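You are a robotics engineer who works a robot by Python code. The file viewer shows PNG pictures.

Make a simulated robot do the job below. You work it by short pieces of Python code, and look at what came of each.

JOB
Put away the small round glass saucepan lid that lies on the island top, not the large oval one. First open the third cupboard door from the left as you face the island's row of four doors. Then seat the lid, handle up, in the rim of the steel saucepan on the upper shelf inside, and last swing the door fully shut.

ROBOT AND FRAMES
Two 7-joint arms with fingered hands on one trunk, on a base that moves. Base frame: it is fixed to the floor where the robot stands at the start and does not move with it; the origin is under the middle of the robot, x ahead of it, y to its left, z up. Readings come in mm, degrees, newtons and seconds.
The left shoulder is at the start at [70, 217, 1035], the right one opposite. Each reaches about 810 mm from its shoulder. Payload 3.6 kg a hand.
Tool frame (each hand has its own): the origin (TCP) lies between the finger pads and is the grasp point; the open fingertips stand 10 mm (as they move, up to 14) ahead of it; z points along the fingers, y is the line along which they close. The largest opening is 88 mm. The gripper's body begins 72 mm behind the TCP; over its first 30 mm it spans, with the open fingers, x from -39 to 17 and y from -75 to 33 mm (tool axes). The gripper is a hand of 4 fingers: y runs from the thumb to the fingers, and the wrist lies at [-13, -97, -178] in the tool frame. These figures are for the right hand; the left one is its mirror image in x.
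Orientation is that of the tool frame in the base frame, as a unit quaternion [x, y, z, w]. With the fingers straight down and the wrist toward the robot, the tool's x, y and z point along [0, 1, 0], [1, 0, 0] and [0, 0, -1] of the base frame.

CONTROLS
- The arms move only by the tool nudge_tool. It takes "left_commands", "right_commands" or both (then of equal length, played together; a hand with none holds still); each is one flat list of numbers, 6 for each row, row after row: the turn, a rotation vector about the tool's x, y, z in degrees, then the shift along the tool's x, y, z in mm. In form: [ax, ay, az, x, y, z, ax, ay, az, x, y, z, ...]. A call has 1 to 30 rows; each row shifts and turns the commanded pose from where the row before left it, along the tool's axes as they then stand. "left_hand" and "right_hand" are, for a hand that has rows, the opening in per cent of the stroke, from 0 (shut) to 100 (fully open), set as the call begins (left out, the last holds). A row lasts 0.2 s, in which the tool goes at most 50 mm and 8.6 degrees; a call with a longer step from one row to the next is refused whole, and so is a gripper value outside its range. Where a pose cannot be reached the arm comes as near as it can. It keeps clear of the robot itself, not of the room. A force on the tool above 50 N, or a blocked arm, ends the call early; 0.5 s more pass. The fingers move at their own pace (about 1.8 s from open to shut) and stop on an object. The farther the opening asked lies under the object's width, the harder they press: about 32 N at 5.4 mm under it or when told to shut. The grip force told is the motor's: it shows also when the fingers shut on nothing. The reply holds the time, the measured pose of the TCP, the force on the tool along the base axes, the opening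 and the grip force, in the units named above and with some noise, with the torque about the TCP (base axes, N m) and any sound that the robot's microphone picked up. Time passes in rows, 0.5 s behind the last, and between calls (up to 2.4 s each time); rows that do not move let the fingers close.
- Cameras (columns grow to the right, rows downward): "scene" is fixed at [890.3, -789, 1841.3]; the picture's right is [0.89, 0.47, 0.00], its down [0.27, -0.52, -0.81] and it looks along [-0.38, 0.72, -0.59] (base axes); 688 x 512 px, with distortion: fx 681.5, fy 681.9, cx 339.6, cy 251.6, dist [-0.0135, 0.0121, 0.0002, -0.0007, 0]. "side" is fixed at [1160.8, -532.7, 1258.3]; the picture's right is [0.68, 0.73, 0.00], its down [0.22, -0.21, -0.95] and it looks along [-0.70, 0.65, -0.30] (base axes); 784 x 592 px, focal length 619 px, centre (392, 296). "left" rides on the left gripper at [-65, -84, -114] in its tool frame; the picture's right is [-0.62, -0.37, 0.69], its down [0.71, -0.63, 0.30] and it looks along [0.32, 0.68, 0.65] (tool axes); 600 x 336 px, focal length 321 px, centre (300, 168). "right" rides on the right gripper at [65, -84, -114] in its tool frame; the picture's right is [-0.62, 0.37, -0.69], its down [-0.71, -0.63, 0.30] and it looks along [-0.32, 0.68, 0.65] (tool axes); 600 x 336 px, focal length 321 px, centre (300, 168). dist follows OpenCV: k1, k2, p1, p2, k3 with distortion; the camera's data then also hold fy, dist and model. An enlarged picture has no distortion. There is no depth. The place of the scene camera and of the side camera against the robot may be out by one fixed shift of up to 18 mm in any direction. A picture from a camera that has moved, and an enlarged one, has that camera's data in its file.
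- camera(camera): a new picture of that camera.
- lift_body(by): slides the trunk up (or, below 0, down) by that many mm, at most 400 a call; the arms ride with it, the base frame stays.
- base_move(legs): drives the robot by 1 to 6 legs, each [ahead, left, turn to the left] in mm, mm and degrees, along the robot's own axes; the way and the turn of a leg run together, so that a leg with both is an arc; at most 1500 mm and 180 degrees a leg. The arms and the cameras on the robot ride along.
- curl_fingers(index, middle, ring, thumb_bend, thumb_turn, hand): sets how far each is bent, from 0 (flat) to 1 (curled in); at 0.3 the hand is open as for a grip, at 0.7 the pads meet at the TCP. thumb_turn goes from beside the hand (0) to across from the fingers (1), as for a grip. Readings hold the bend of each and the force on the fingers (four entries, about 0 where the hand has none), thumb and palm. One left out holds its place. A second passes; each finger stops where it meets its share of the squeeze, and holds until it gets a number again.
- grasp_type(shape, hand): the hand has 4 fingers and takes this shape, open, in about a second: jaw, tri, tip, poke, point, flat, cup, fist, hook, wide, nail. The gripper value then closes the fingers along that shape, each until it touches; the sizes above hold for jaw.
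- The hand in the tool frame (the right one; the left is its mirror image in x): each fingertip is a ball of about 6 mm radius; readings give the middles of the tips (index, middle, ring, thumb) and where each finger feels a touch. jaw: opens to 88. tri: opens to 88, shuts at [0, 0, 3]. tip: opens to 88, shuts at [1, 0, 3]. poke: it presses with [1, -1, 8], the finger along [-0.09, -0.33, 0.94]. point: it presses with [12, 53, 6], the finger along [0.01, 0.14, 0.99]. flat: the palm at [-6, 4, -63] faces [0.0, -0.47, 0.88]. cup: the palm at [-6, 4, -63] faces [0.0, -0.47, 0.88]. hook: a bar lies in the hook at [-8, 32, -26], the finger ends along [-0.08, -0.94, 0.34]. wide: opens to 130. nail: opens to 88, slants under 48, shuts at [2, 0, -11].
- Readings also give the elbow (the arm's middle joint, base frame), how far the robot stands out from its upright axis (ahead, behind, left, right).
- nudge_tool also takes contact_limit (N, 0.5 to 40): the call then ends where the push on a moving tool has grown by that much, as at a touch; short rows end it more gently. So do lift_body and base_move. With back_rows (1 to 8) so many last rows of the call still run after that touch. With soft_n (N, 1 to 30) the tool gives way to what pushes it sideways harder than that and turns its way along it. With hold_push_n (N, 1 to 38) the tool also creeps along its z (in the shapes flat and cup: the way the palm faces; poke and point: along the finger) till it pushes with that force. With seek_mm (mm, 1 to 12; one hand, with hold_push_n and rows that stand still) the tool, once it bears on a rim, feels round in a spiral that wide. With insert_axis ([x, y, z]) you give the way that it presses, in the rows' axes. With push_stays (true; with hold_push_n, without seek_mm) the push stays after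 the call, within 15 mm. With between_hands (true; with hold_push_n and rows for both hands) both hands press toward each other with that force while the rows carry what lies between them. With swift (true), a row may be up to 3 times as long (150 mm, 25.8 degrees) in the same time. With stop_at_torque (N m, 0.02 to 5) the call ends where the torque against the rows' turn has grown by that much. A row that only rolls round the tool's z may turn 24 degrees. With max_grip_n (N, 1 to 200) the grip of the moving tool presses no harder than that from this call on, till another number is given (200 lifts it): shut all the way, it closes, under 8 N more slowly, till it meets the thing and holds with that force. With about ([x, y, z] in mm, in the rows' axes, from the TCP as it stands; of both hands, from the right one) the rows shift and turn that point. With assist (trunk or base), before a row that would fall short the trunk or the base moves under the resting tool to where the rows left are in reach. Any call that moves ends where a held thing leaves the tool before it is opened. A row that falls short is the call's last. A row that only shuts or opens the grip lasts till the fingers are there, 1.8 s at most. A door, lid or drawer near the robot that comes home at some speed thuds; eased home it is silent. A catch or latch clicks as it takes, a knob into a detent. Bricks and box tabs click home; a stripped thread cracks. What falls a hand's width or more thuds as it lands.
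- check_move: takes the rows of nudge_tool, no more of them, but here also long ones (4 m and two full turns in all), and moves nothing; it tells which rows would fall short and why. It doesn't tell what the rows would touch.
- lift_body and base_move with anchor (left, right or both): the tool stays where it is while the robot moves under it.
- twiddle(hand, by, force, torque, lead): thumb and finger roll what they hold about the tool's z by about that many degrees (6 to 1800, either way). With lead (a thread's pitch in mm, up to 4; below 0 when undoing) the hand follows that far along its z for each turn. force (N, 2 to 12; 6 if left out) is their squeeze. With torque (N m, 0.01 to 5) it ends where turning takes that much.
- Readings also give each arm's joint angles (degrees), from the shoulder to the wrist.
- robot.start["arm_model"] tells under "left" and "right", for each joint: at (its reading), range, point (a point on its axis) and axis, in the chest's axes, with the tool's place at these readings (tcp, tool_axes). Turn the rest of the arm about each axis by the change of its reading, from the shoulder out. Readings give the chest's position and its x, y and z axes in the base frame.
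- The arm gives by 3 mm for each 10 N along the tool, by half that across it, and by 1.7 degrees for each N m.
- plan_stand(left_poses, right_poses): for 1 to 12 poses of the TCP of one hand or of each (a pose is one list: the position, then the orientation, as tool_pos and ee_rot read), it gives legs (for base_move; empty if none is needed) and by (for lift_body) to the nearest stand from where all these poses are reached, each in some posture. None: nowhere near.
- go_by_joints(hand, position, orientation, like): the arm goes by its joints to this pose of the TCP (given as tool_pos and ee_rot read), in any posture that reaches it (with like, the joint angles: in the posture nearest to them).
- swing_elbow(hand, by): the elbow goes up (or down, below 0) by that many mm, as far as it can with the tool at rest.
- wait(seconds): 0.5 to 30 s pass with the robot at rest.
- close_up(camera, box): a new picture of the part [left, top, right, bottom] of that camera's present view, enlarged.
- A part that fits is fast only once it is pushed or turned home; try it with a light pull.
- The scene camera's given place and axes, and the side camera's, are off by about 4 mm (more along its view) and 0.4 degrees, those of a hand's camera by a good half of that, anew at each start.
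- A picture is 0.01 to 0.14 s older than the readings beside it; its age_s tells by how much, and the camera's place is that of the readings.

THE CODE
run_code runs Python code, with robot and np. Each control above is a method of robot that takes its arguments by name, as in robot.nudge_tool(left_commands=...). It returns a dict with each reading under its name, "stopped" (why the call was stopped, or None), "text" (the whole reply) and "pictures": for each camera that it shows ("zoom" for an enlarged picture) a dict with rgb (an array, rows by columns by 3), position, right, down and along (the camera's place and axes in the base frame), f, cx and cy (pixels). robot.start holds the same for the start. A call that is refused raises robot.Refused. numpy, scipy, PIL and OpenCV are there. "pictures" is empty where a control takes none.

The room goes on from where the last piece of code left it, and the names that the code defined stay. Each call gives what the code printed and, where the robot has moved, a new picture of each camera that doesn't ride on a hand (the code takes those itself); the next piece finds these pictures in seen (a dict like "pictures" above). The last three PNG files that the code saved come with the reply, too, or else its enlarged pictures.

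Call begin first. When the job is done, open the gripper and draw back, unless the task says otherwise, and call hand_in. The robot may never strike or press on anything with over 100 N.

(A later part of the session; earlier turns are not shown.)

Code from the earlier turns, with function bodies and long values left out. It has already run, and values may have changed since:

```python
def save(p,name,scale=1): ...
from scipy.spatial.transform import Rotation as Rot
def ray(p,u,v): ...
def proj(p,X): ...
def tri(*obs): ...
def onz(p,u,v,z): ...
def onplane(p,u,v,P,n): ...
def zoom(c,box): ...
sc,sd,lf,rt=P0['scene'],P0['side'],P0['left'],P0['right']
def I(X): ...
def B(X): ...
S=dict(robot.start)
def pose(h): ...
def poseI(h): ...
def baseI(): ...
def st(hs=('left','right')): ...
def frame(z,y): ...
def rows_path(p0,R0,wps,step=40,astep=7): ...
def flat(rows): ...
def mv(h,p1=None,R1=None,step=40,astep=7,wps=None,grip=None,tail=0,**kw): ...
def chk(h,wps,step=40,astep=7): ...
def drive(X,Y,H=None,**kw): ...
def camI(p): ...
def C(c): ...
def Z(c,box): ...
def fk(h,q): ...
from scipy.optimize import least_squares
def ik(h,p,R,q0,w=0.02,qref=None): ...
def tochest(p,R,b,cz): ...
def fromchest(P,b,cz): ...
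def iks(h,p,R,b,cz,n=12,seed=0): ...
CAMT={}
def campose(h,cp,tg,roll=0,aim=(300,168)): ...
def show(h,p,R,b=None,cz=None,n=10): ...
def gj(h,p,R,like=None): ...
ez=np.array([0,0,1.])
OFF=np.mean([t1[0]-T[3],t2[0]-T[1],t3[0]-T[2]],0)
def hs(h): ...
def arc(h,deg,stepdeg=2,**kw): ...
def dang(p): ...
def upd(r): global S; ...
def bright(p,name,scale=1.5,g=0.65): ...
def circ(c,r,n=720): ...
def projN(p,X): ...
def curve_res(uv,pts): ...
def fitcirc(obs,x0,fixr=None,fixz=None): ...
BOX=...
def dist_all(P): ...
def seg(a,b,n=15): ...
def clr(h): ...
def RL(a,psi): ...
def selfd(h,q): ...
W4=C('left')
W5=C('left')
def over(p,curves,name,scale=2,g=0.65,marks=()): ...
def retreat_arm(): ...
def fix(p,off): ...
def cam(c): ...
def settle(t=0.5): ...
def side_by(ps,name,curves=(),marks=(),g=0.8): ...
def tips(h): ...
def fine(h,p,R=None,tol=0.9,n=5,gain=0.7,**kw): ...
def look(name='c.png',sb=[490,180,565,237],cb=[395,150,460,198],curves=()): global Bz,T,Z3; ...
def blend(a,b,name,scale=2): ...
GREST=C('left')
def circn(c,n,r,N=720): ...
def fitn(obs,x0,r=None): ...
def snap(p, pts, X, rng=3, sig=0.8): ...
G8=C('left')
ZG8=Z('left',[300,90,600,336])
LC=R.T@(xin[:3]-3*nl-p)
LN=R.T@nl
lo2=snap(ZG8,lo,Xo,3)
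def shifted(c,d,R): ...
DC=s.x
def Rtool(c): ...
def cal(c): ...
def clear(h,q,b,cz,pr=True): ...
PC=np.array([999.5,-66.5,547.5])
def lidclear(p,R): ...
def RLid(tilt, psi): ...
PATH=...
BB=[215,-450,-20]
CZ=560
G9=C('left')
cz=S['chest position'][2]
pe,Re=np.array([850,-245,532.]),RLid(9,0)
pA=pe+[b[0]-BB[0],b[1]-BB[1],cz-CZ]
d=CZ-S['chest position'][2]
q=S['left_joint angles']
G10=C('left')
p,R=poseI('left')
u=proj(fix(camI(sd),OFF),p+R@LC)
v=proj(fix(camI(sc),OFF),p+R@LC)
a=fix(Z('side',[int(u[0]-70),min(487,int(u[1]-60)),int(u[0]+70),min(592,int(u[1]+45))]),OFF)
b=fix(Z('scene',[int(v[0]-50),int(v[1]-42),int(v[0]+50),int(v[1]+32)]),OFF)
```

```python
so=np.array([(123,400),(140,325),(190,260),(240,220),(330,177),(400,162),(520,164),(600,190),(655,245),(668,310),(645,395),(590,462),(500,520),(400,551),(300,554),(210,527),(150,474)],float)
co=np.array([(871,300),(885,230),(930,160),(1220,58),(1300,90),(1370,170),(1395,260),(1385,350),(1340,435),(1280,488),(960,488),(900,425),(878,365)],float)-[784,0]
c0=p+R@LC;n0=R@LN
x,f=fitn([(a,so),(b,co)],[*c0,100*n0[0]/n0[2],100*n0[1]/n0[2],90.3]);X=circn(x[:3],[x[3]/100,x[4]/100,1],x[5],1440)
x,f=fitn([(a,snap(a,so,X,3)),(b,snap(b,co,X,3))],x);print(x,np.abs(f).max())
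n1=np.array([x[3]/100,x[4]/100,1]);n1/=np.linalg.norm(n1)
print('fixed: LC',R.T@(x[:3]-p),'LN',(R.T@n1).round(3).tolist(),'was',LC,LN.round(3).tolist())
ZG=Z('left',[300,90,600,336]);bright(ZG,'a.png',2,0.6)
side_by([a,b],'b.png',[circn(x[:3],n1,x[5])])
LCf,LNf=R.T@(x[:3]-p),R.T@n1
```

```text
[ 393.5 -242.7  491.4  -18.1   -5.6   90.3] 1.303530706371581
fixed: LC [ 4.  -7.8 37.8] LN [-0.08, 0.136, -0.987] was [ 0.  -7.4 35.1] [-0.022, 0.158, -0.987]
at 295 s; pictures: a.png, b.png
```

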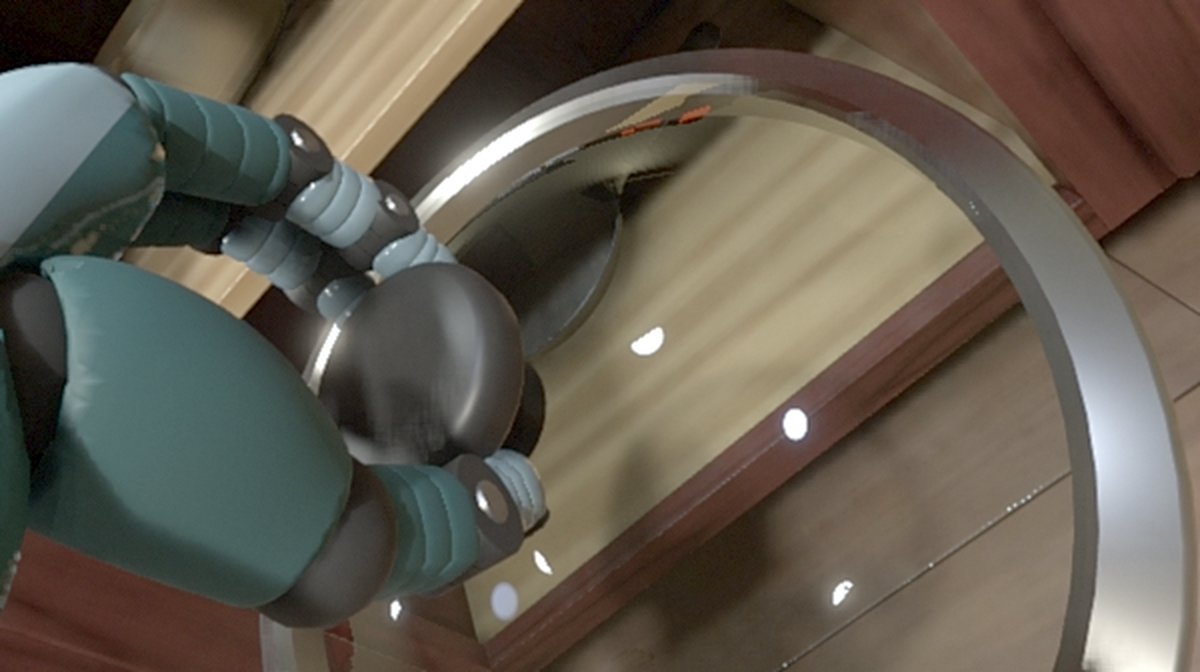

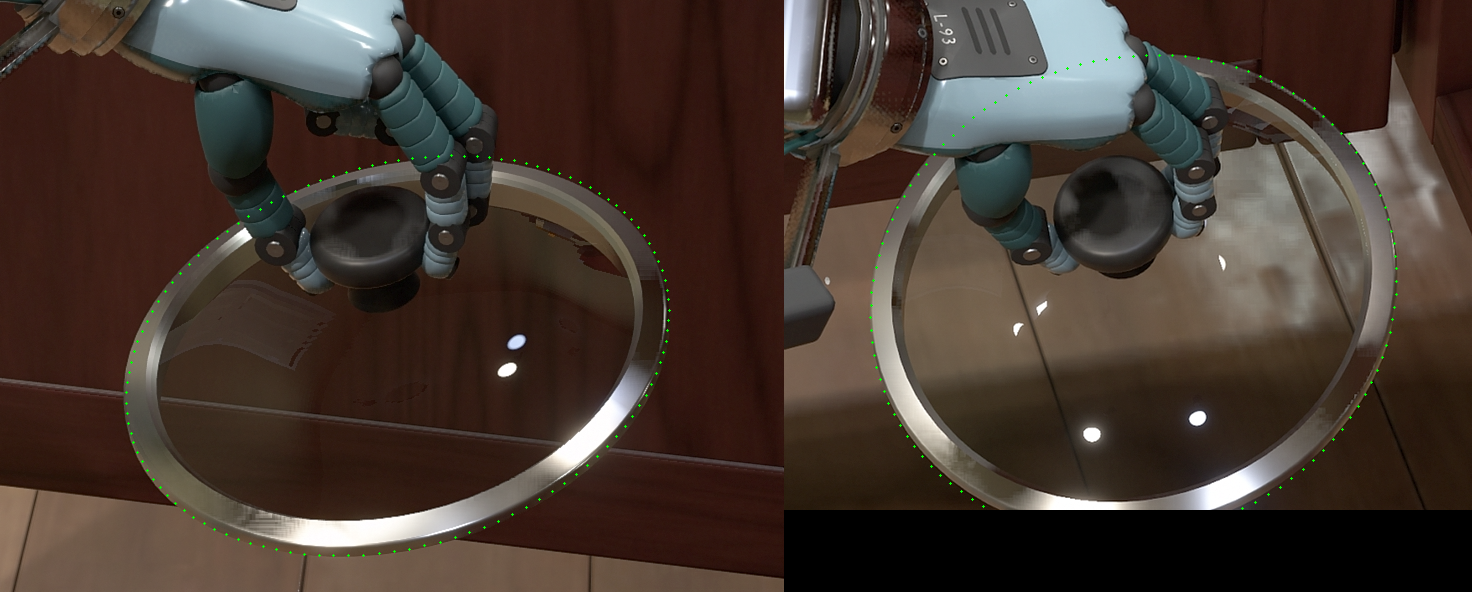

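```python
si=np.array([(160,385),(168,430),(220,490),(300,519),(380,515),(480,487),(560,440),(610,385),(633,320),(620,265),(570,222),(510,200),(200,295),(172,335)],float)
ci=np.array([(904,300),(912,370),(945,430),(1000,478),(1080,501),(1180,492),(1270,450),(1335,380),(1360,300)],float)-[784,0]
xi=[*(x[:3]+3*n1),x[3],x[4],78.7]
for it in range(2):
    X=circn(xi[:3],[xi[3]/100,xi[4]/100,1],78.7,1440)
    xi,f=fitn([(a,snap(a,si,X,4)),(b,snap(b,ci,X,4))],xi)
n2=np.array([xi[3]/100,xi[4]/100,1]);n2/=np.linalg.norm(n2)
print(xi,f,'LC',R.T@(xi[:3]-3*n2-p),(R.T@n2).round(3).tolist())
LC0,LN0=LC.copy(),LN.copy()
def toolcam(c):
    # the camera in the (calibrated) tool frame
    q=dict(c);q['position']=CAMT['left'][0]+DC
    q['right'],q['down'],q['along']=CAMT['left'][1].T;return q
def lidpose(v):
    Q=Rot.from_rotvec(np.radians([v[0],v[1],0])).as_matrix();return Q@LC0+np.array(v[2:5]),Q@LN0
def circt(c,n,r,N=1440): return circn(c,n,r,N)
ref_t=toolcam(ZG8);X0=circt(LC0,LN0,90.3);ref_res=np.array(curve_res(projN(ref_t,X0),lo2))
def track(c,pts,v0=(0,0,0,0,0),rng=3):
    t=toolcam(c);pts=snap(t,pts,circt(*lidpose(v0),90.3),rng)
    k=t['f']/ref_t['f']
    # bias of the reference fit, looked up by nearest reference point
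    P=(pts-[t['cx'],t['cy']])/k+[ref_t['cx'],ref_t['cy']];bias=ref_res[np.linalg.norm(P[:,None]-lo2[None],axis=2).argmin(1)]
    s=least_squares(lambda v:np.r_[np.array(curve_res(projN(t,circt(*lidpose(v),90.3)),pts))/k-bias,np.array(v[2:5])*1.5],np.array(v0)+.01)
    return s.x,s.fun
lg=np.array([(412,200),(500,113),(600,66),(720,48),(850,68),(960,117),(1070,212),(1145,335),(1183,480),(1190,560),(1186,650),(259,640),(262,668)])/2
v,f=track(ZG,lg);print(v,f,lidpose(v)[0],lidpose(v)[1].round(3).tolist())
```

```text
[ 393.3 -245.   491.1  -16.2    1.3   79.1] [-0.   0.6 -1.2 -0.7 -0.8  0.3  0.6  0.6  0.  -1.9  1.   0.8 -0.4 -1.3  0.3  0.9 -0.4  0.4  0.8  0.6  0.2 -0.9  0.6] LC [ 1.9 -8.7 41.1] [-0.012, 0.154, -0.988]
[-1.9  1.4  0.2 -0.3  0.2] [-2.1  0.7  1.4  0.8 -0.3 -1.4 -1.8  3.5 -0.1  0.3 -1.3  0.5  0.1  0.4 -0.4  0.3] [ 1.1 -6.5 35.5] [-0.046, 0.125, -0.991]
at 295 s; pictures: none, as the robot has not moved
```

```python
LC=np.array([1.3,-7,36.]);LN=np.array([-0.046,0.135,-0.99]);LN/=np.linalg.norm(LN)
p,R=poseI('left');mv('left',[p[0],-245,535],RLid(10,0),step=10,astep=2);st(['left'])
r=drive(60,-450,None,contact_limit=5);st(['left']);c=clr('left');print(lidclear(*poseI('left')))
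G11=C('left');bright(G11,'a.png',2)
if not r['stopped']:
    r=drive(215,-450,None,contact_limit=5);st(['left']);hs('left');c=clr('left');print(lidclear(*poseI('left')))
    G12=C('left');p,R=poseI('left');over(cal(G12),[circ(PC,90.2),circn(p+R@LC,R@LN,90.3)],'b.png')
```

```text
t 295.1 stopped None base [-249.1 -449.7  -20.2] chest z 558.0 out [567.0, 318.0, 537.0, 765.0]
  left p [ 388.3 -244.3  534.3] z [0.3, -0.04, -0.95] y [0.95, 0.0, 0.3] F [ 0.6  0.2 -3.7] w 29.9 g 11.6 elb [ 56.7 -70.1 457.5] q [28.1, 61.5, 6.6, 115.5, 44.0, -88.3, 33.8]
t 301.8 stopped None base [  63.1 -452.1  -20. ] chest z 557.7 out [567.0, 333.0, 537.0, 764.0]
  left p [ 702.8 -245.5  534. ] z [0.31, -0.04, -0.95] y [0.95, 0.0, 0.31] F [ 0.2 -0.4 -2.6] w 30.2 g 12.1 elb [369.  -72.3 457.5] q [27.9, 61.5, 6.7, 115.5, 43.8, -88.1, 33.8]
   clear left [(49, 'wrist', 'rail'), (54, 'fore', 'rail'), (59, 'fing', 'shelf'), (62, 'hand', 'rail')]
('lid', 31, 'shelf', 'pan', np.float64(163.0), 'handle', 217)
t 306.1 stopped None base [ 214.2 -452.2  -20.2] chest z 556.9 out [567.0, 331.0, 537.0, 764.0]
  left p [ 855.2 -244.6  533.4] z [0.31, -0.04, -0.95] y [0.95, 0.0, 0.31] F [-0.5 -0.6 -2.9] w 30.1 g 12.0 elb [522.3 -70.4 457.5] q [27.9, 61.5, 6.7, 115.5, 43.8, -88.0, 33.8]
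   tips [[-7.6, 20.6, 3.1], [7.0, 22.6, 2.3], [21.4, -4.1, -56.5], [0.8, -19.8, 2.3]] ff [5.7, 5.3, 0.0, 0.0, 17.7, 0.0] touch [[-5.8, 18.1, 2.3], [6.6, 18.0, 1.0], None, [0.3, -19.4, 0.2]] M [0.02, 0.01, -0.03]
   clear left [(44, 'wrist', 'rail'), (49, 'fore', 'rail'), (57, 'fing', 'shelf'), (87, 'cam', 'wallR')]
('lid', 22, 'shelf', 'pan', np.float64(46.3), 'handle', 71)
at 306 s; pictures: scene, side, a.png, b.png
```

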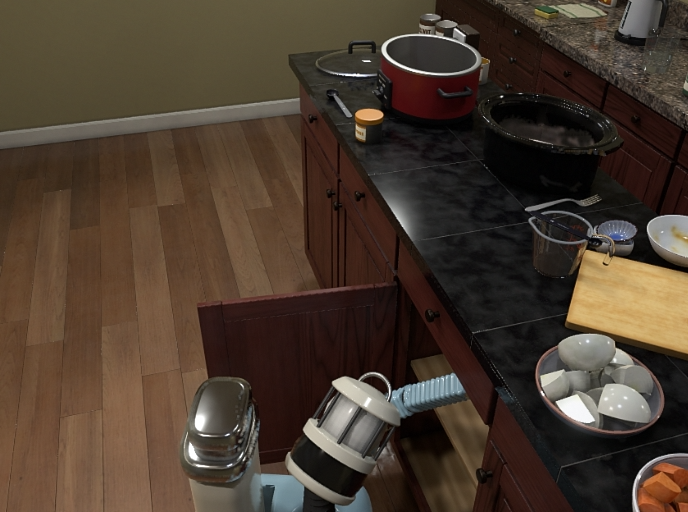

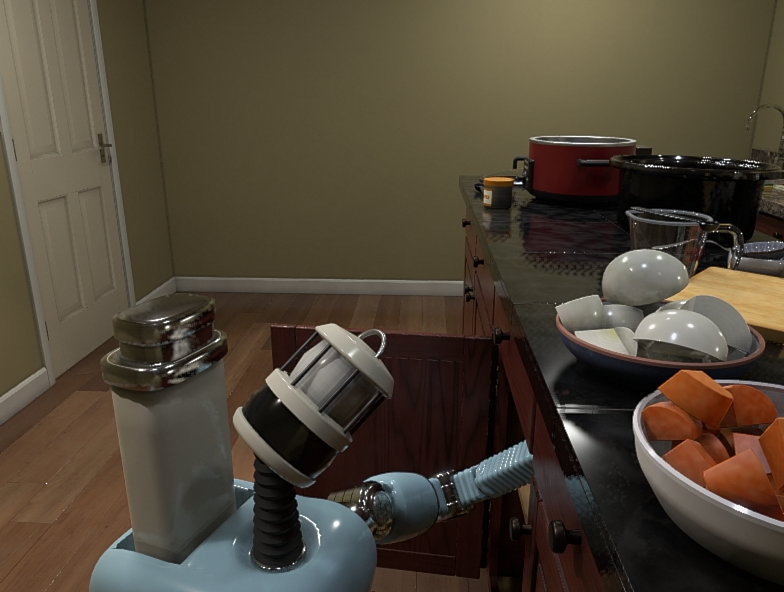

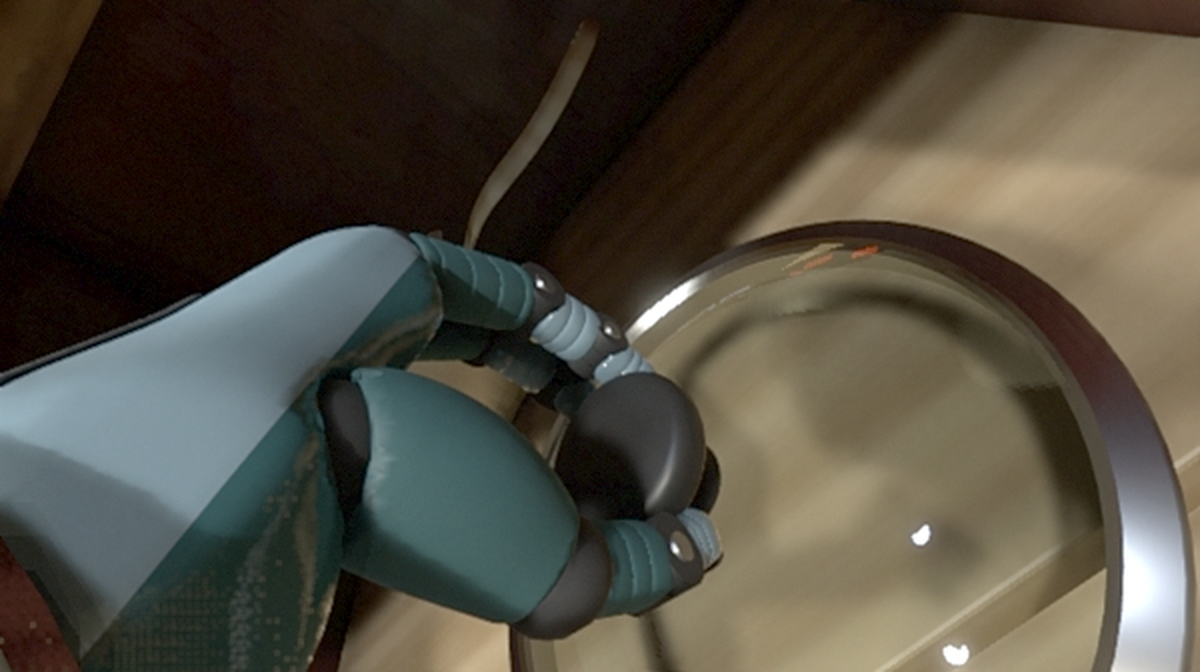

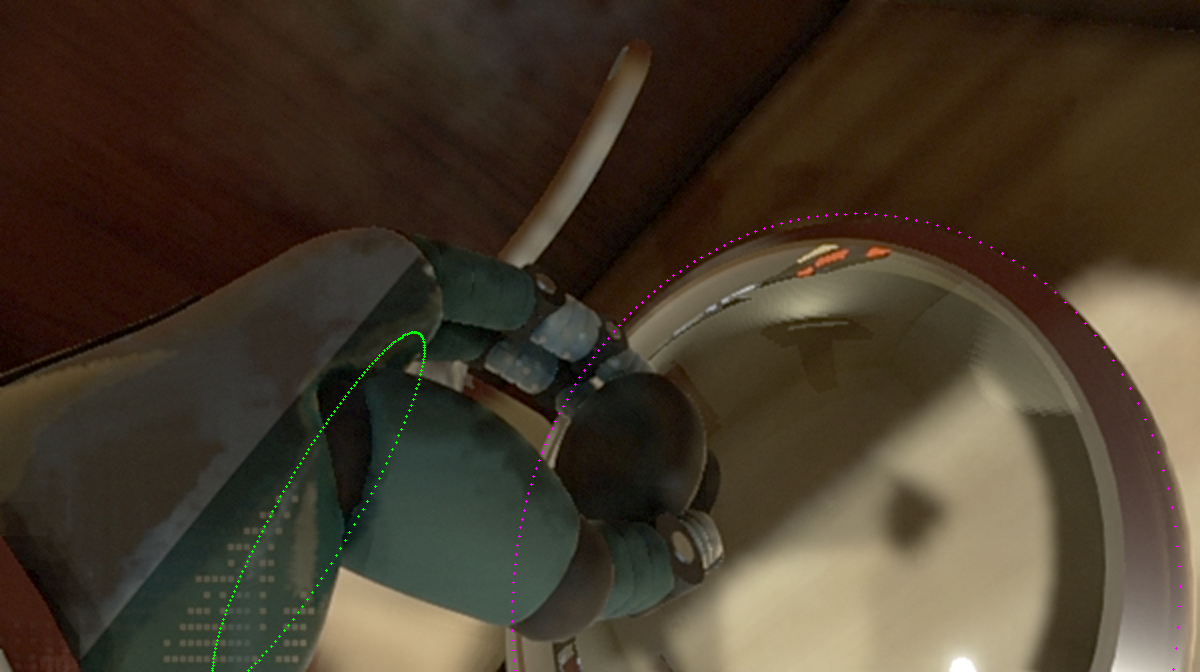

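```python
g=np.array([(630,322),(690,272),(760,238),(860,221),(950,235),(1040,277),(1115,355),(1165,450),(1190,550),(1190,650),(509,640),(511,668)])/2
v,f=track(G11,g,v,2);print(v,f,lidpose(v)[0],lidpose(v)[1].round(3).tolist())
def go(p,t,ps,step=12,**kw):
    r=mv('left',p,RLid(t,ps),step=step,astep=2,contact_limit=kw.pop('cl',4),**kw);st(['left']);c=clr('left');print('  ',lidclear(*poseI('left')))
    return (not r['stopped']) and c[0][0]>8 and not any('out of reach' in k for k in r)
ok=go([893,-247,538],9,0) and go([900,-245,575],7,0)
G13=C('left');p,R=poseI('left');over(cal(G13),[circ(PC,90.2),circn(p+R@LC,R@LN,90.3)],'b.png')
```

```text
[-1.3  2.2  0.  -0.7  0.4] [-0.4 -0.4  0.5  0.2 -0.1 -0.3  0.8  1.6 -3.8  1.8  0.5  0.   0.  -1.   0.6] [ 1.4 -7.3 35.6] [-0.06, 0.136, -0.989]
t 308.1 stopped None base [ 214.4 -452.1  -20.2] chest z 556.9 out [604.0, 331.0, 527.0, 764.0]
  left p [ 892.  -247.4  539.6] z [0.29, -0.04, -0.96] y [0.96, 0.0, 0.29] F [-0.2  0.6 -2.5] w 30.2 g 12.2 elb [549.3 -86.1 466.5] q [40.3, 59.1, -4.2, 105.7, 41.9, -86.5, 30.6]
   clear left [(62, 'fing', 'shelf'), (69, 'fore', 'shelf'), (69, 'wrist', 'rail'), (73, 'upper', 'shelf')]
   ('lid', 29, 'shelf', 'pan', np.float64(27.9), 'handle', 37)
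t 309.9 stopped None base [ 214.4 -452.1  -20.2] chest z 556.9 out [612.0, 331.0, 517.0, 764.0]
  left p [ 899.8 -245.6  574.4] z [0.25, -0.05, -0.97] y [0.97, 0.01, 0.25] F [ 0.6 -0.1 -3.5] w 29.4 g 11.9 elb [ 572.3 -108.4  484.6] q [53.7, 56.3, -10.1, 98.4, 42.2, -92.7, 27.1]
   clear left [(47, 'wrist', 'ceil'), (52, 'fore', 'ceil'), (54, 'upper', 'shelf'), (84, 'hand', 'ceil')]
   ('lid', 68, 'shelf', 'pan', np.float64(23.5), 'handle', 22)
at 310 s; pictures: scene, side, b.png
```

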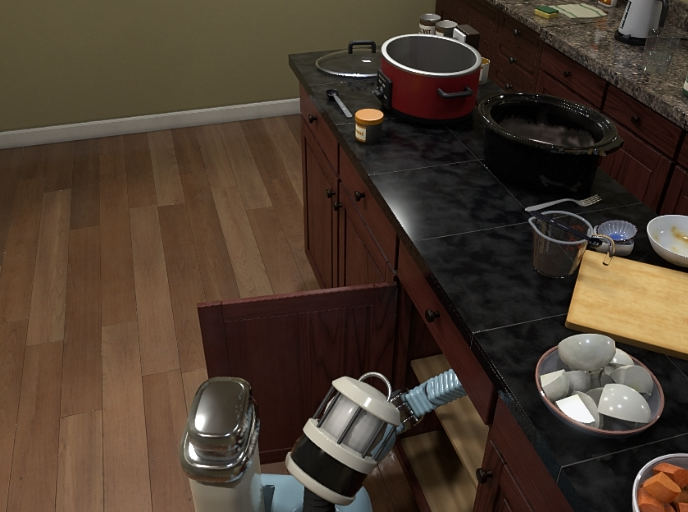

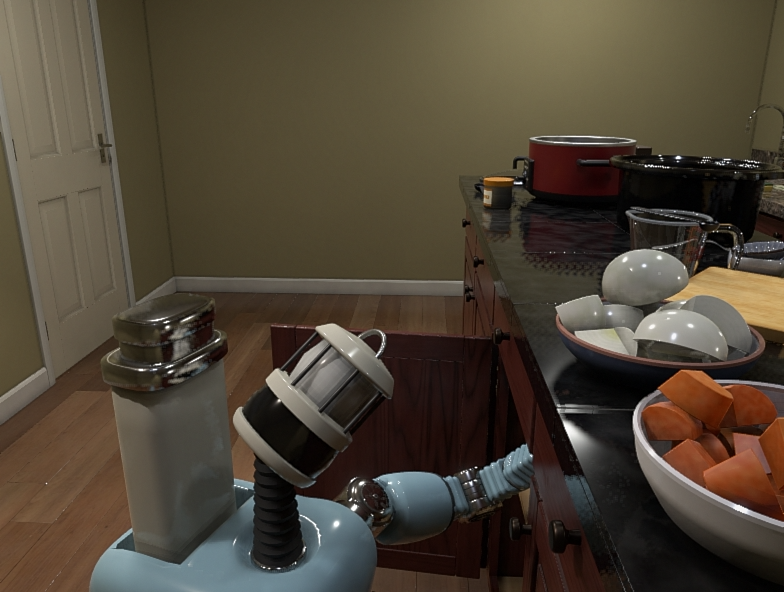

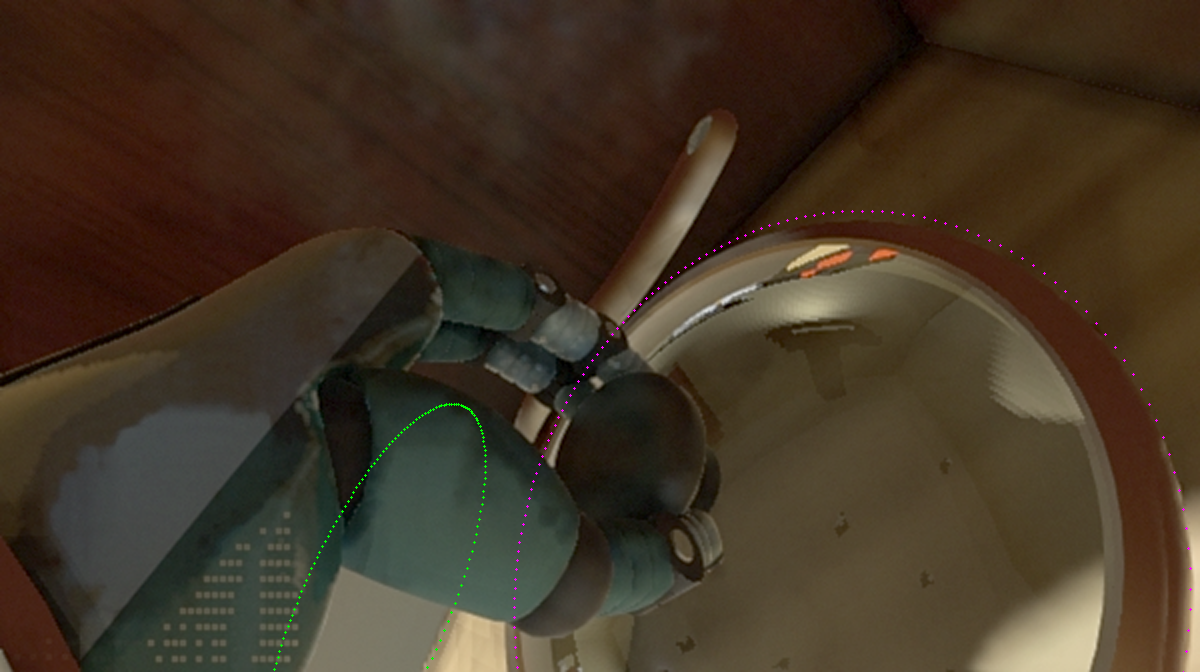

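```python
LC,LN=lidpose(v)
ok=go([905,-238,605],4,0,step=8)
if ok: ok=go([950,-150,605],3.5,7,step=12)
G14=C('left');p,R=poseI('left');over(cal(G14),[circ(PC,90.2),circn(p+R@LC,R@LN,90.3)],'a.png')
hs('left')
```

```text
t 311.6 stopped None base [ 214.4 -452.1  -20.2] chest z 556.8 out [616.0, 331.0, 506.0, 764.0]
  left p [ 905.6 -237.4  604.1] z [0.2, -0.06, -0.98] y [0.98, 0.01, 0.2] F [-0.6  0.7 -2.5] w 29.5 g 12.0 elb [ 588.3 -122.3  508.3] q [64.3, 53.5, -13.7, 90.2, 42.6, -97.4, 22.9]
   clear left [(11, 'wrist', 'ceil'), (16, 'fore', 'ceil'), (48, 'upper', 'shelf'), (50, 'hand', 'ceil')]
   ('lid', 91, 'wallR', 'pan', np.float64(27.0), 'handle', 29)
  !! the left wrist leant on something, up to 30 N : 
t 315.9 stopped None base [ 214.4 -452.1  -20.2] chest z 556.7 out [625.0, 331.0, 576.0, 764.0]
  left p [ 949.5 -151.   601.7] z [0.19, -0.03, -0.98] y [0.97, 0.13, 0.19] F [ 0.2  1.5 -3. ] w 29.4 g 12.3 elb [ 590.5 -120.2  528.1] q [70.7, 54.7, -15.1, 73.1, 38.1, -91.5, 14.9]
   clear left [(10, 'wrist', 'ceil'), (15, 'fore', 'ceil'), (50, 'hand', 'ceil'), (59, 'upper', 'shelf')]
   ('lid', 100, 'shelf', 'pan', np.float64(8.0), 'handle', 5)
   tips [[-7.6, 20.6, 3.1], [7.0, 22.6, 2.3], [21.4, -4.1, -56.5], [0.8, -19.6, 3.0]] ff [6.3, 5.2, 0.0, 0.0, 19.1, 0.1] touch [[-6.3, 18.9, 1.9], [6.1, 19.4, 0.8], None, [0.1, -19.8, 0.2]] M [-0.01, -0.01, 0.01]
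at 316 s; pictures: scene, side, a.png
```

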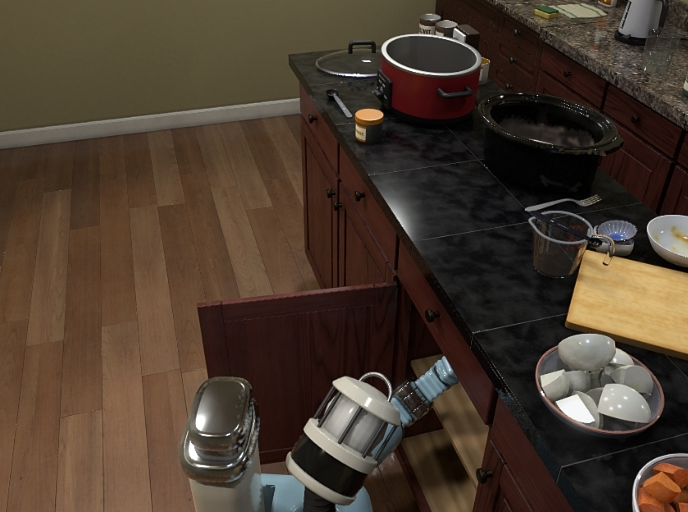

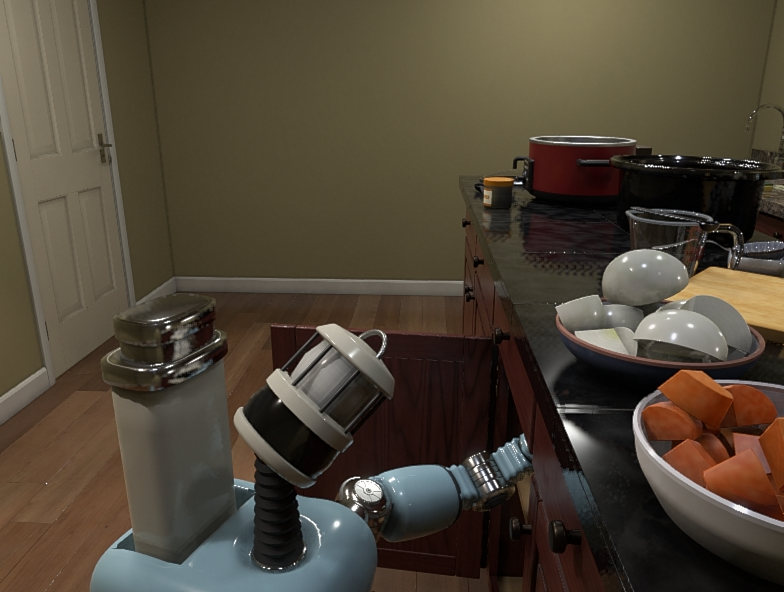

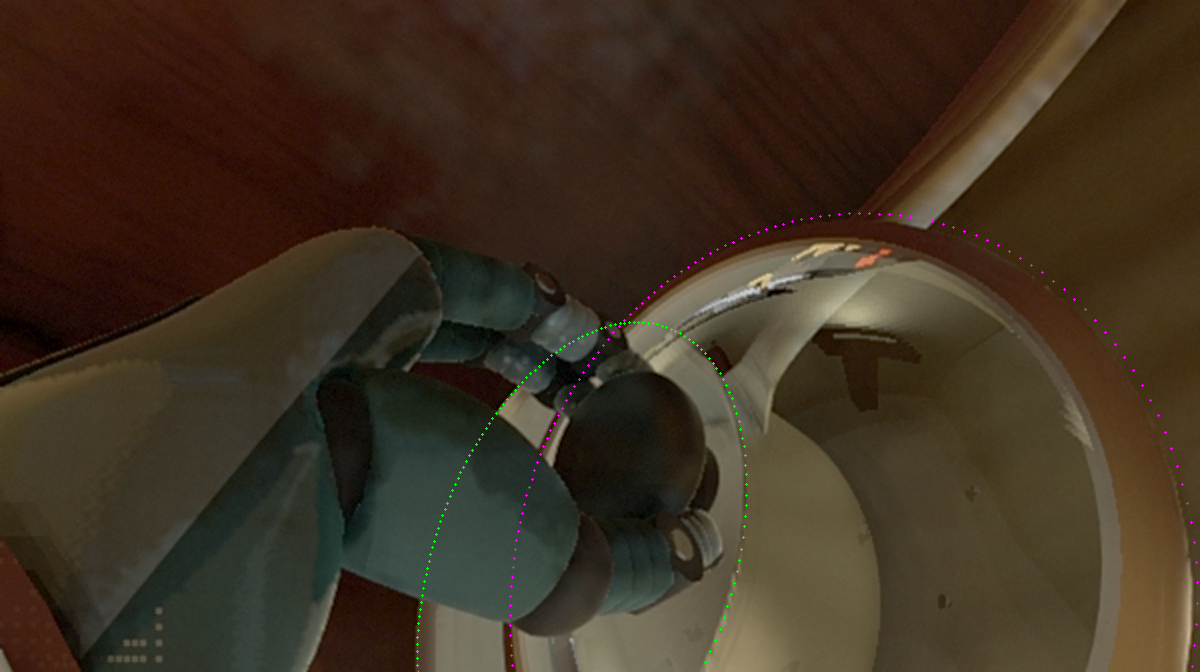

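```python
def wz():
    p,R=poseI('left');return (p+R@[13,-97,-178]).round(1)
print('wrist before',wz())
r=mv('left',[949,-151,601],RLid(9,7),step=5,astep=2);settle();st(['left']);print(wz(),lidclear(*poseI('left')))
print([l for l in S['text'].split('\n') if 'lean' in l])
_,_,pts,axs=fk('left',S['left_joint angles']);print(axs[5].round(2).tolist())
```

```text
wrist before [ 819.  -144.8  757.2]
  !! the left wrist leant on something, up to 15 N : 
t 317.5 stopped None base [ 214.4 -452.1  -20.2] chest z 556.9 out [621.0, 331.0, 574.0, 764.0]
  left p [ 949.4 -148.4  605.1] z [0.3, -0.02, -0.95] y [0.95, 0.12, 0.3] F [ 0.4 -0.1 -2.4] w 29.1 g 12.3 elb [ 575.  -101.6  514.7] q [63.5, 57.6, -11.2, 79.9, 38.9, -86.1, 17.5]
[ 802.3 -143.7  745.1] ('lid', 95, 'shelf', 'pan', np.float64(7.1), 'handle', 14)
[]
[0.28, -0.94, -0.19]
at 317 s; pictures: scene, side
```

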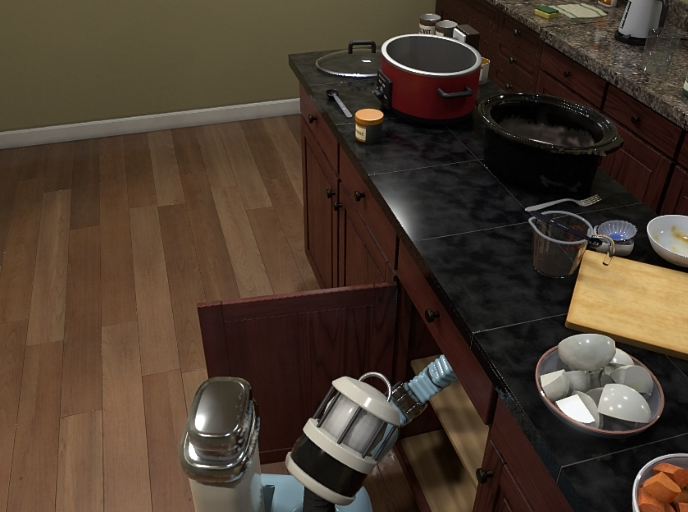

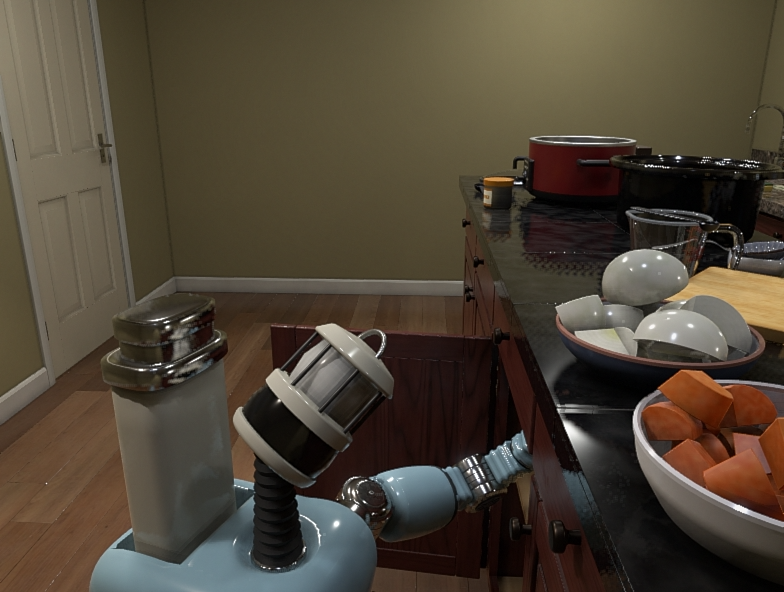

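```python
def lidto(c,t,ps):
    R=RLid(t,ps);return np.array(c,float)-R@LC,R
def lidnow():
    p,R=poseI('left');return p+R@LC,R@LN
def golid(c,t,ps,step=10,cl=3,**kw):
    p,R=lidto(c,t,ps);w=p+R@[13,-97,-178];assert w[2]<751,w
    r=mv('left',p,R,step=step,astep=2,contact_limit=cl,**kw);settle();st(['left']);c,n=lidnow()
    print('   wrist',wz(),'lid',c,n.round(3).tolist(),lidclear(*poseI('left')),'F',I(S['left_mean force']),'M',I(S['left_moment']).round(2).tolist())
    return (not r['stopped']) and not any(('out of reach' in k or 'leant' in k) for k in r)
print(lidnow())
ok=golid([962,-135,578],13,9)
if ok: ok=golid([999.5,-66.5,579],13,12)
G15=C('left');p,R=poseI('left');over(cal(G15),[circ(PC,90.2),circn(p+R@LC,R@LN,90.3)],'a.png')
ZG15=Z('left',[280,90,600,336]);bright(ZG15,'b.png',2,0.6)
```

```text
(array([ 953.1, -148.7,  568.9]), array([-0.2, -0. ,  1. ]))
t 319.1 stopped None base [ 214.4 -452.1  -20.2] chest z 556.9 out [620.0, 331.0, 587.0, 764.0]
  left p [ 958.  -136.3  612.3] z [0.36, -0.01, -0.93] y [0.92, 0.15, 0.36] F [ 0.3 -0.1 -2.5] w 29.1 g 12.2 elb [ 576.2 -102.9  511. ] q [62.7, 58.3, -10.3, 79.7, 37.3, -82.5, 18.0]
   wrist [ 802.5 -136.8  743.1] lid [ 963.9 -136.3  576.4] [-0.223, -0.03, 0.974] ('lid', 98, 'shelf', 'pan', np.float64(9.4), 'handle', 22) F [-0.6  0.2 -3.2] M [0.01, 0.04, 0.02]
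t 323.1 stopped None base [ 214.4 -452.1  -20.2] chest z 556.9 out [629.0, 331.0, 662.0, 764.0]
  left p [991.7 -67.4 616.3] z [0.37, 0.02, -0.93] y [0.91, 0.21, 0.36] F [-0.2  0.6 -2.9] w 29.1 g 12.5 elb [ 590.5 -115.8  540.4] q [74.2, 55.9, -13.7, 60.1, 33.2, -75.4, 7.8]
   wrist [835.7 -78.4 746. ] lid [997.8 -66.8 580.4] [-0.226, -0.051, 0.973] ('lid', 61, 'wallL', 'pan', np.float64(5.6), 'handle', 19) F [ 0.1  0.4 -2.5] M [0.01, 0.01, -0.03]
at 323 s; pictures: scene, side, a.png, b.png
```

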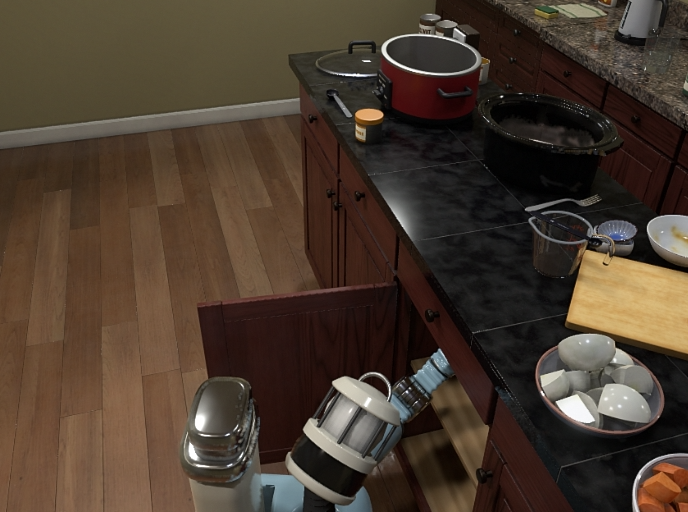

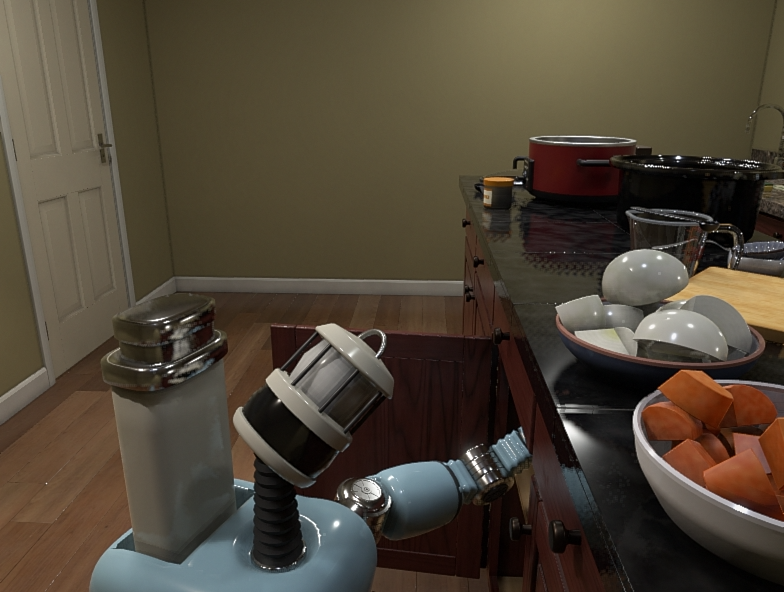

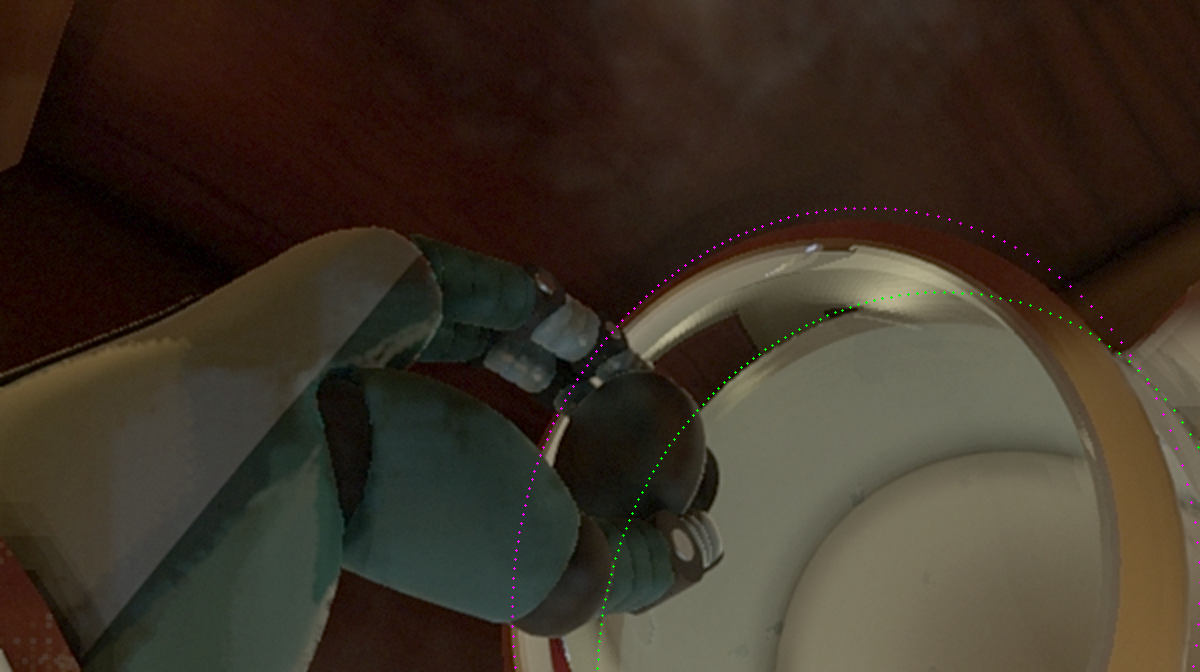

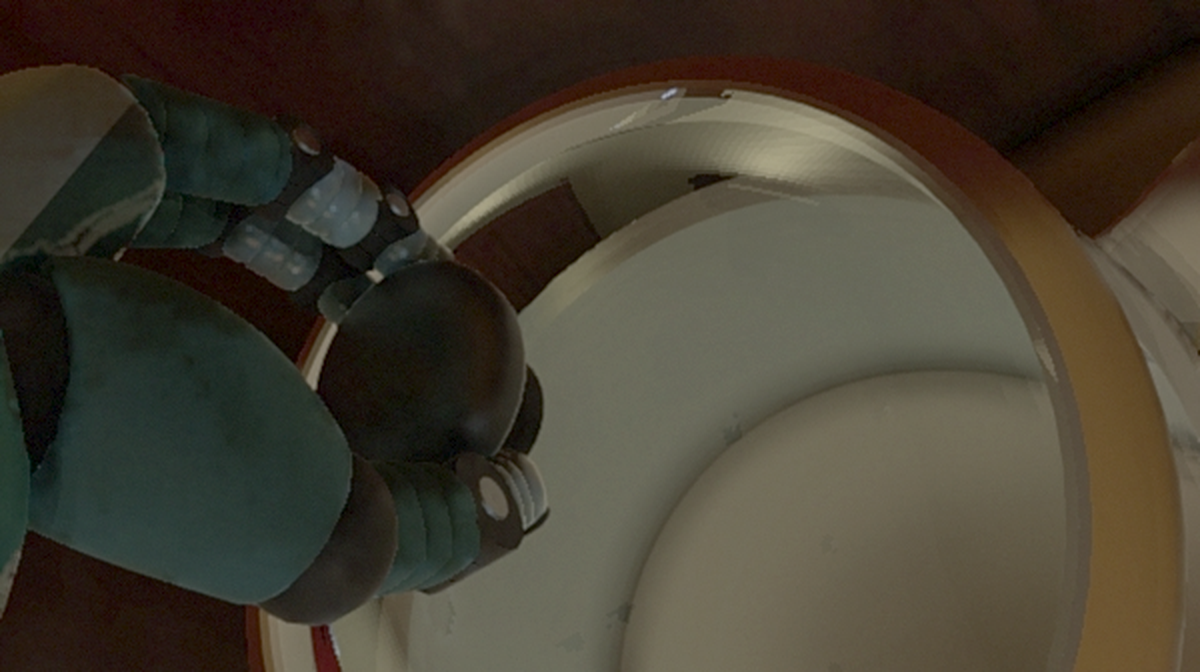

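```python
def picpose(c):
    R=Rtool(c);return c['position']-R@CAMT['left'][0],R
pp,Rp=picpose(ZG15);print(pp-p,np.degrees(Rot.from_matrix(R.T@Rp).as_rotvec()))
g=np.array([(410,196),(500,124),(600,77),(720,56),(850,70),(960,124),(1060,210),(1120,305),(1160,420),(1180,540),(1177,650),(247,625),(248,668),(298,355)])/2
v,f=track(ZG15,g,v,2.5);print(v,f,lidpose(v)[0],lidpose(v)[1].round(3).tolist())
# pan: floor edge as learnt from the trial views
fb5=np.array([(797,650),(815,580),(860,515),(930,465),(1020,441),(1110,447),(1180,468)])/2
fb4=np.array([(845,655),(875,590),(930,530),(1000,487),(1080,470)])/2
xb,f=fitcirc([(cal(W5),snap(W5,fb5,circ([1000,-66,460],70),3)),(cal(W4),snap(W4,fb4,circ([1000,-66,460],70),3))],[1000,-66,460,70]);print('floor',xb,np.abs(f).max())
fb=np.array([(622,660),(640,570),(690,485),(760,422),(850,380),(940,370),(1020,378)])/2
fb=snap(ZG15,fb,circ(xb[:3],xb[3]),3)
print('floor now',fitcirc([(cal(ZG15),fb)],xb,fixr=xb[3],fixz=xb[2]))
ro=np.array([(522,313),(560,277),(600,243),(680,200),(730,181),(1100,238),(1150,290),(1197,345)])/2
print('rim now',fitcirc([(cal(ZG15),snap(ZG15,ro[:5],circ(PC,90.2),2))],[*PC,90.2],fixr=90.2,fixz=547.5))
LC,LN=lidpose(v)
over(cal(ZG15),[circ(PC,90.2),circn(pp+Rp@LC,Rp@LN,90.3),circ(xb[:3],xb[3])],'a.png')
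print('lid',pp+Rp@LC,(Rp@LN).round(3).tolist())
```

```text
[-1.2  1.   0.5] [0.1 0.2 0. ]
[-3.6  3.9 -0.7 -1.4  0.4] [-1.1  2.3  0.9  0.2 -0.4 -1.9 -0.1  3.  -0.8 -0.  -1.1  1.3  0.5 -2.8 -1.1 -2.   0.6] [ 1.8 -6.6 35.8] [-0.09, 0.097, -0.991]
floor [1002.   -63.   450.2   86. ] 0.5564436932344131
floor now (array([998.8, -63.9, 450.2,  86. ]), array([ 0.1, -0.1, -0. , -0. , -0. , -0. ,  0.1]))
rim now (array([996.7, -65.3, 547.5,  90.2]), array([ 0.1, -0. , -0.1, -0. ,  0. ]))
lid [997.1 -65.1 581. ] [-0.255, -0.093, 0.963]
at 323 s; pictures: a.png
```

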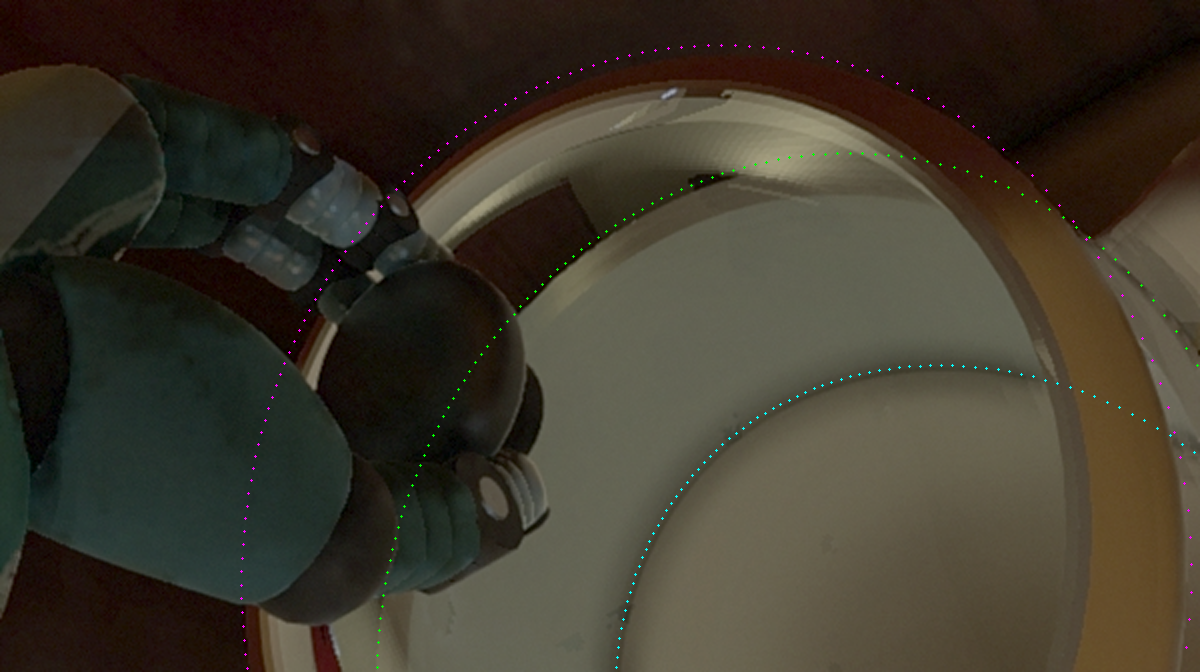

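```python
def fitlid(c,pts,c0,n0,w=0.3):
    pts=snap(c,pts,circn(c0,n0,90.3,1440),2)
    x0=np.array([*c0,100*n0[0]/n0[2],100*n0[1]/n0[2]])
    def f(x): return np.r_[curve_res(projN(c,circn(x[:3],[x[3]/100,x[4]/100,1],90.3,1440)),pts),w*(x[3:]-x0[3:])]
    s=least_squares(f,x0+.01);n=np.array([s.x[3]/100,s.x[4]/100,1]);return s.x[:3],n/np.linalg.norm(n),s.fun
cc=cal(ZG15)
for w in(0.1,0.5,3): 
    c1,n1,f=fitlid(cc,g,pp+Rp@LC,Rp@LN,w);print(w,c1,n1.round(3).tolist(),f,'tool',Rp.T@(c1-pp),(Rp.T@n1).round(3).tolist())
# the same fit on the picture taken with the lid standing level on the counter
gr=np.array([(628,337),(690,270),(770,223),(880,204),(970,219),(1060,275),(1130,355),(1180,460),(1197,530),(532,645),(533,668)])/2
pr,Rr_=picpose(GREST)
for w in(0.1,0.5,3):
    c2,n2,f=fitlid(cal(GREST),gr,np.array([681,79.5,989.8]),ez,w);print('rest',w,c2,n2.round(3).tolist(),f)
```

```text
0.1 [997.7 -64.5 579.8] [-0.217, -0.089, 0.972] [ 0.3 -0.2 -0.3  0.4 -0.  -0.1 -0.2  0.2  0.4 -0.5  0.2 -0.   0.  -0.1  0.4  0. ] tool [ 2.4 -6.4 37.2] [-0.095, 0.136, -0.986]
0.5 [997.9 -64.5 579.5] [-0.22, -0.092, 0.971] [ 0.6  0.  -0.2  0.4 -0.2 -0.3 -0.3  0.1  0.4 -0.4  0.3 -0.2 -0.3  0.2  1.9  0.1] tool [ 2.3 -6.3 37.5] [-0.097, 0.131, -0.987]
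3 [998.1 -64.2 578.4] [-0.247, -0.094, 0.964] [ 2.4  1.8  1.   0.6 -0.9 -1.5 -1.6 -0.7  0.3  0.3  1.6 -1.6 -2.1  1.2  2.6 -0.5] tool [ 2.6 -6.5 38.6] [-0.094, 0.104, -0.99]
rest 0.1 [675.1  78.1 992. ] [0.022, 0.043, 0.999] [ 1.  -0.9 -0.4  0.7 -0.  -0.3 -0.1  0.3 -0.1 -0.4  0.3  0.2  0.4]
rest 0.5 [677.2  77.8 990.1] [0.015, 0.02, 1.0] [ 1.7 -0.7 -0.6  0.2 -0.3 -0.1  0.3  0.4 -0.4 -0.4  0.   0.7  1. ]
rest 3 [678.9  77.6 988.3] [0.002, 0.001, 1.0] [ 2.7 -0.1 -0.6 -0.2 -0.8 -0.3  0.5  0.6 -0.4 -0.6 -0.4  0.6  0.2]
at 323 s; pictures: none, as the robot has not moved
```

```python
LC=np.array([2.4,-6.4,37.]);LN=np.array([-0.10,0.135,-0.986]);LN/=np.linalg.norm(LN)
TG=np.array([998.3,-66.5])
def view(n1='a.png'):
    global Gv,ZGv
    ZGv=Z('left',[280,90,600,336]);bright(ZGv,n1,2,0.6)
ok=golid([*TG,572.5],12,12,step=3,cl=2)
if ok: ok=golid([*TG,563.5],7.5,12,step=3,cl=2)
view('a.png');hs('left')
```

```text
t 324.7 stopped None base [ 214.4 -452.1  -20.2] chest z 556.9 out [629.0, 331.0, 667.0, 764.0]
  left p [992.1 -66.  609. ] z [0.35, -0.03, -0.94] y [0.92, 0.21, 0.33] F [-0.1 -0.2 -3. ] w 29.1 g 11.5 elb [ 589.9 -116.3  542.8] q [74.4, 55.7, -12.6, 58.2, 34.9, -75.9, 7.3]
   wrist [838.7 -69.1 742.1] lid [998.6 -65.9 571.9] [-0.2, -0.043, 0.979] ('lid', 61, 'wallL', 'pan', np.float64(0.0), 'handle', 11) F [-0.1  0.1 -2.9] M [0.01, 0.03, 0.01]
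t 326.3 stopped None base [ 214.4 -452.1  -20.2] chest z 556.9 out [633.0, 331.0, 671.0, 764.0]
  left p [995.  -66.3 601. ] z [0.28, -0.04, -0.96] y [0.94, 0.21, 0.26] F [ 0.4  0.9 -2.4] w 29.1 g 11.9 elb [ 595.  -121.6  556.5] q [79.8, 53.4, -14.9, 51.7, 33.6, -78.1, 4.8]
   wrist [851.4 -66.  744.7] lid [998.8 -66.9 563.6] [-0.13, -0.025, 0.991] ('lid', 61, 'wallL', 'pan', np.float64(0.0), 'handle', 4) F [-0.2 -0.  -2.5] M [-0.01, 0.08, -0.03]
   tips [[-7.6, 20.6, 3.1], [7.0, 22.6, 2.3], [21.4, -4.1, -56.5], [0.8, -19.6, 3.0]] ff [6.6, 5.3, 0.0, 0.0, 19.4, 0.1] touch [[-6.3, 18.2, 1.7], [5.9, 19.0, 0.7], None, [0.2, -20.3, 0.9]] M [-0.01, 0.08, -0.03]
at 326 s; pictures: scene, side, a.png
```

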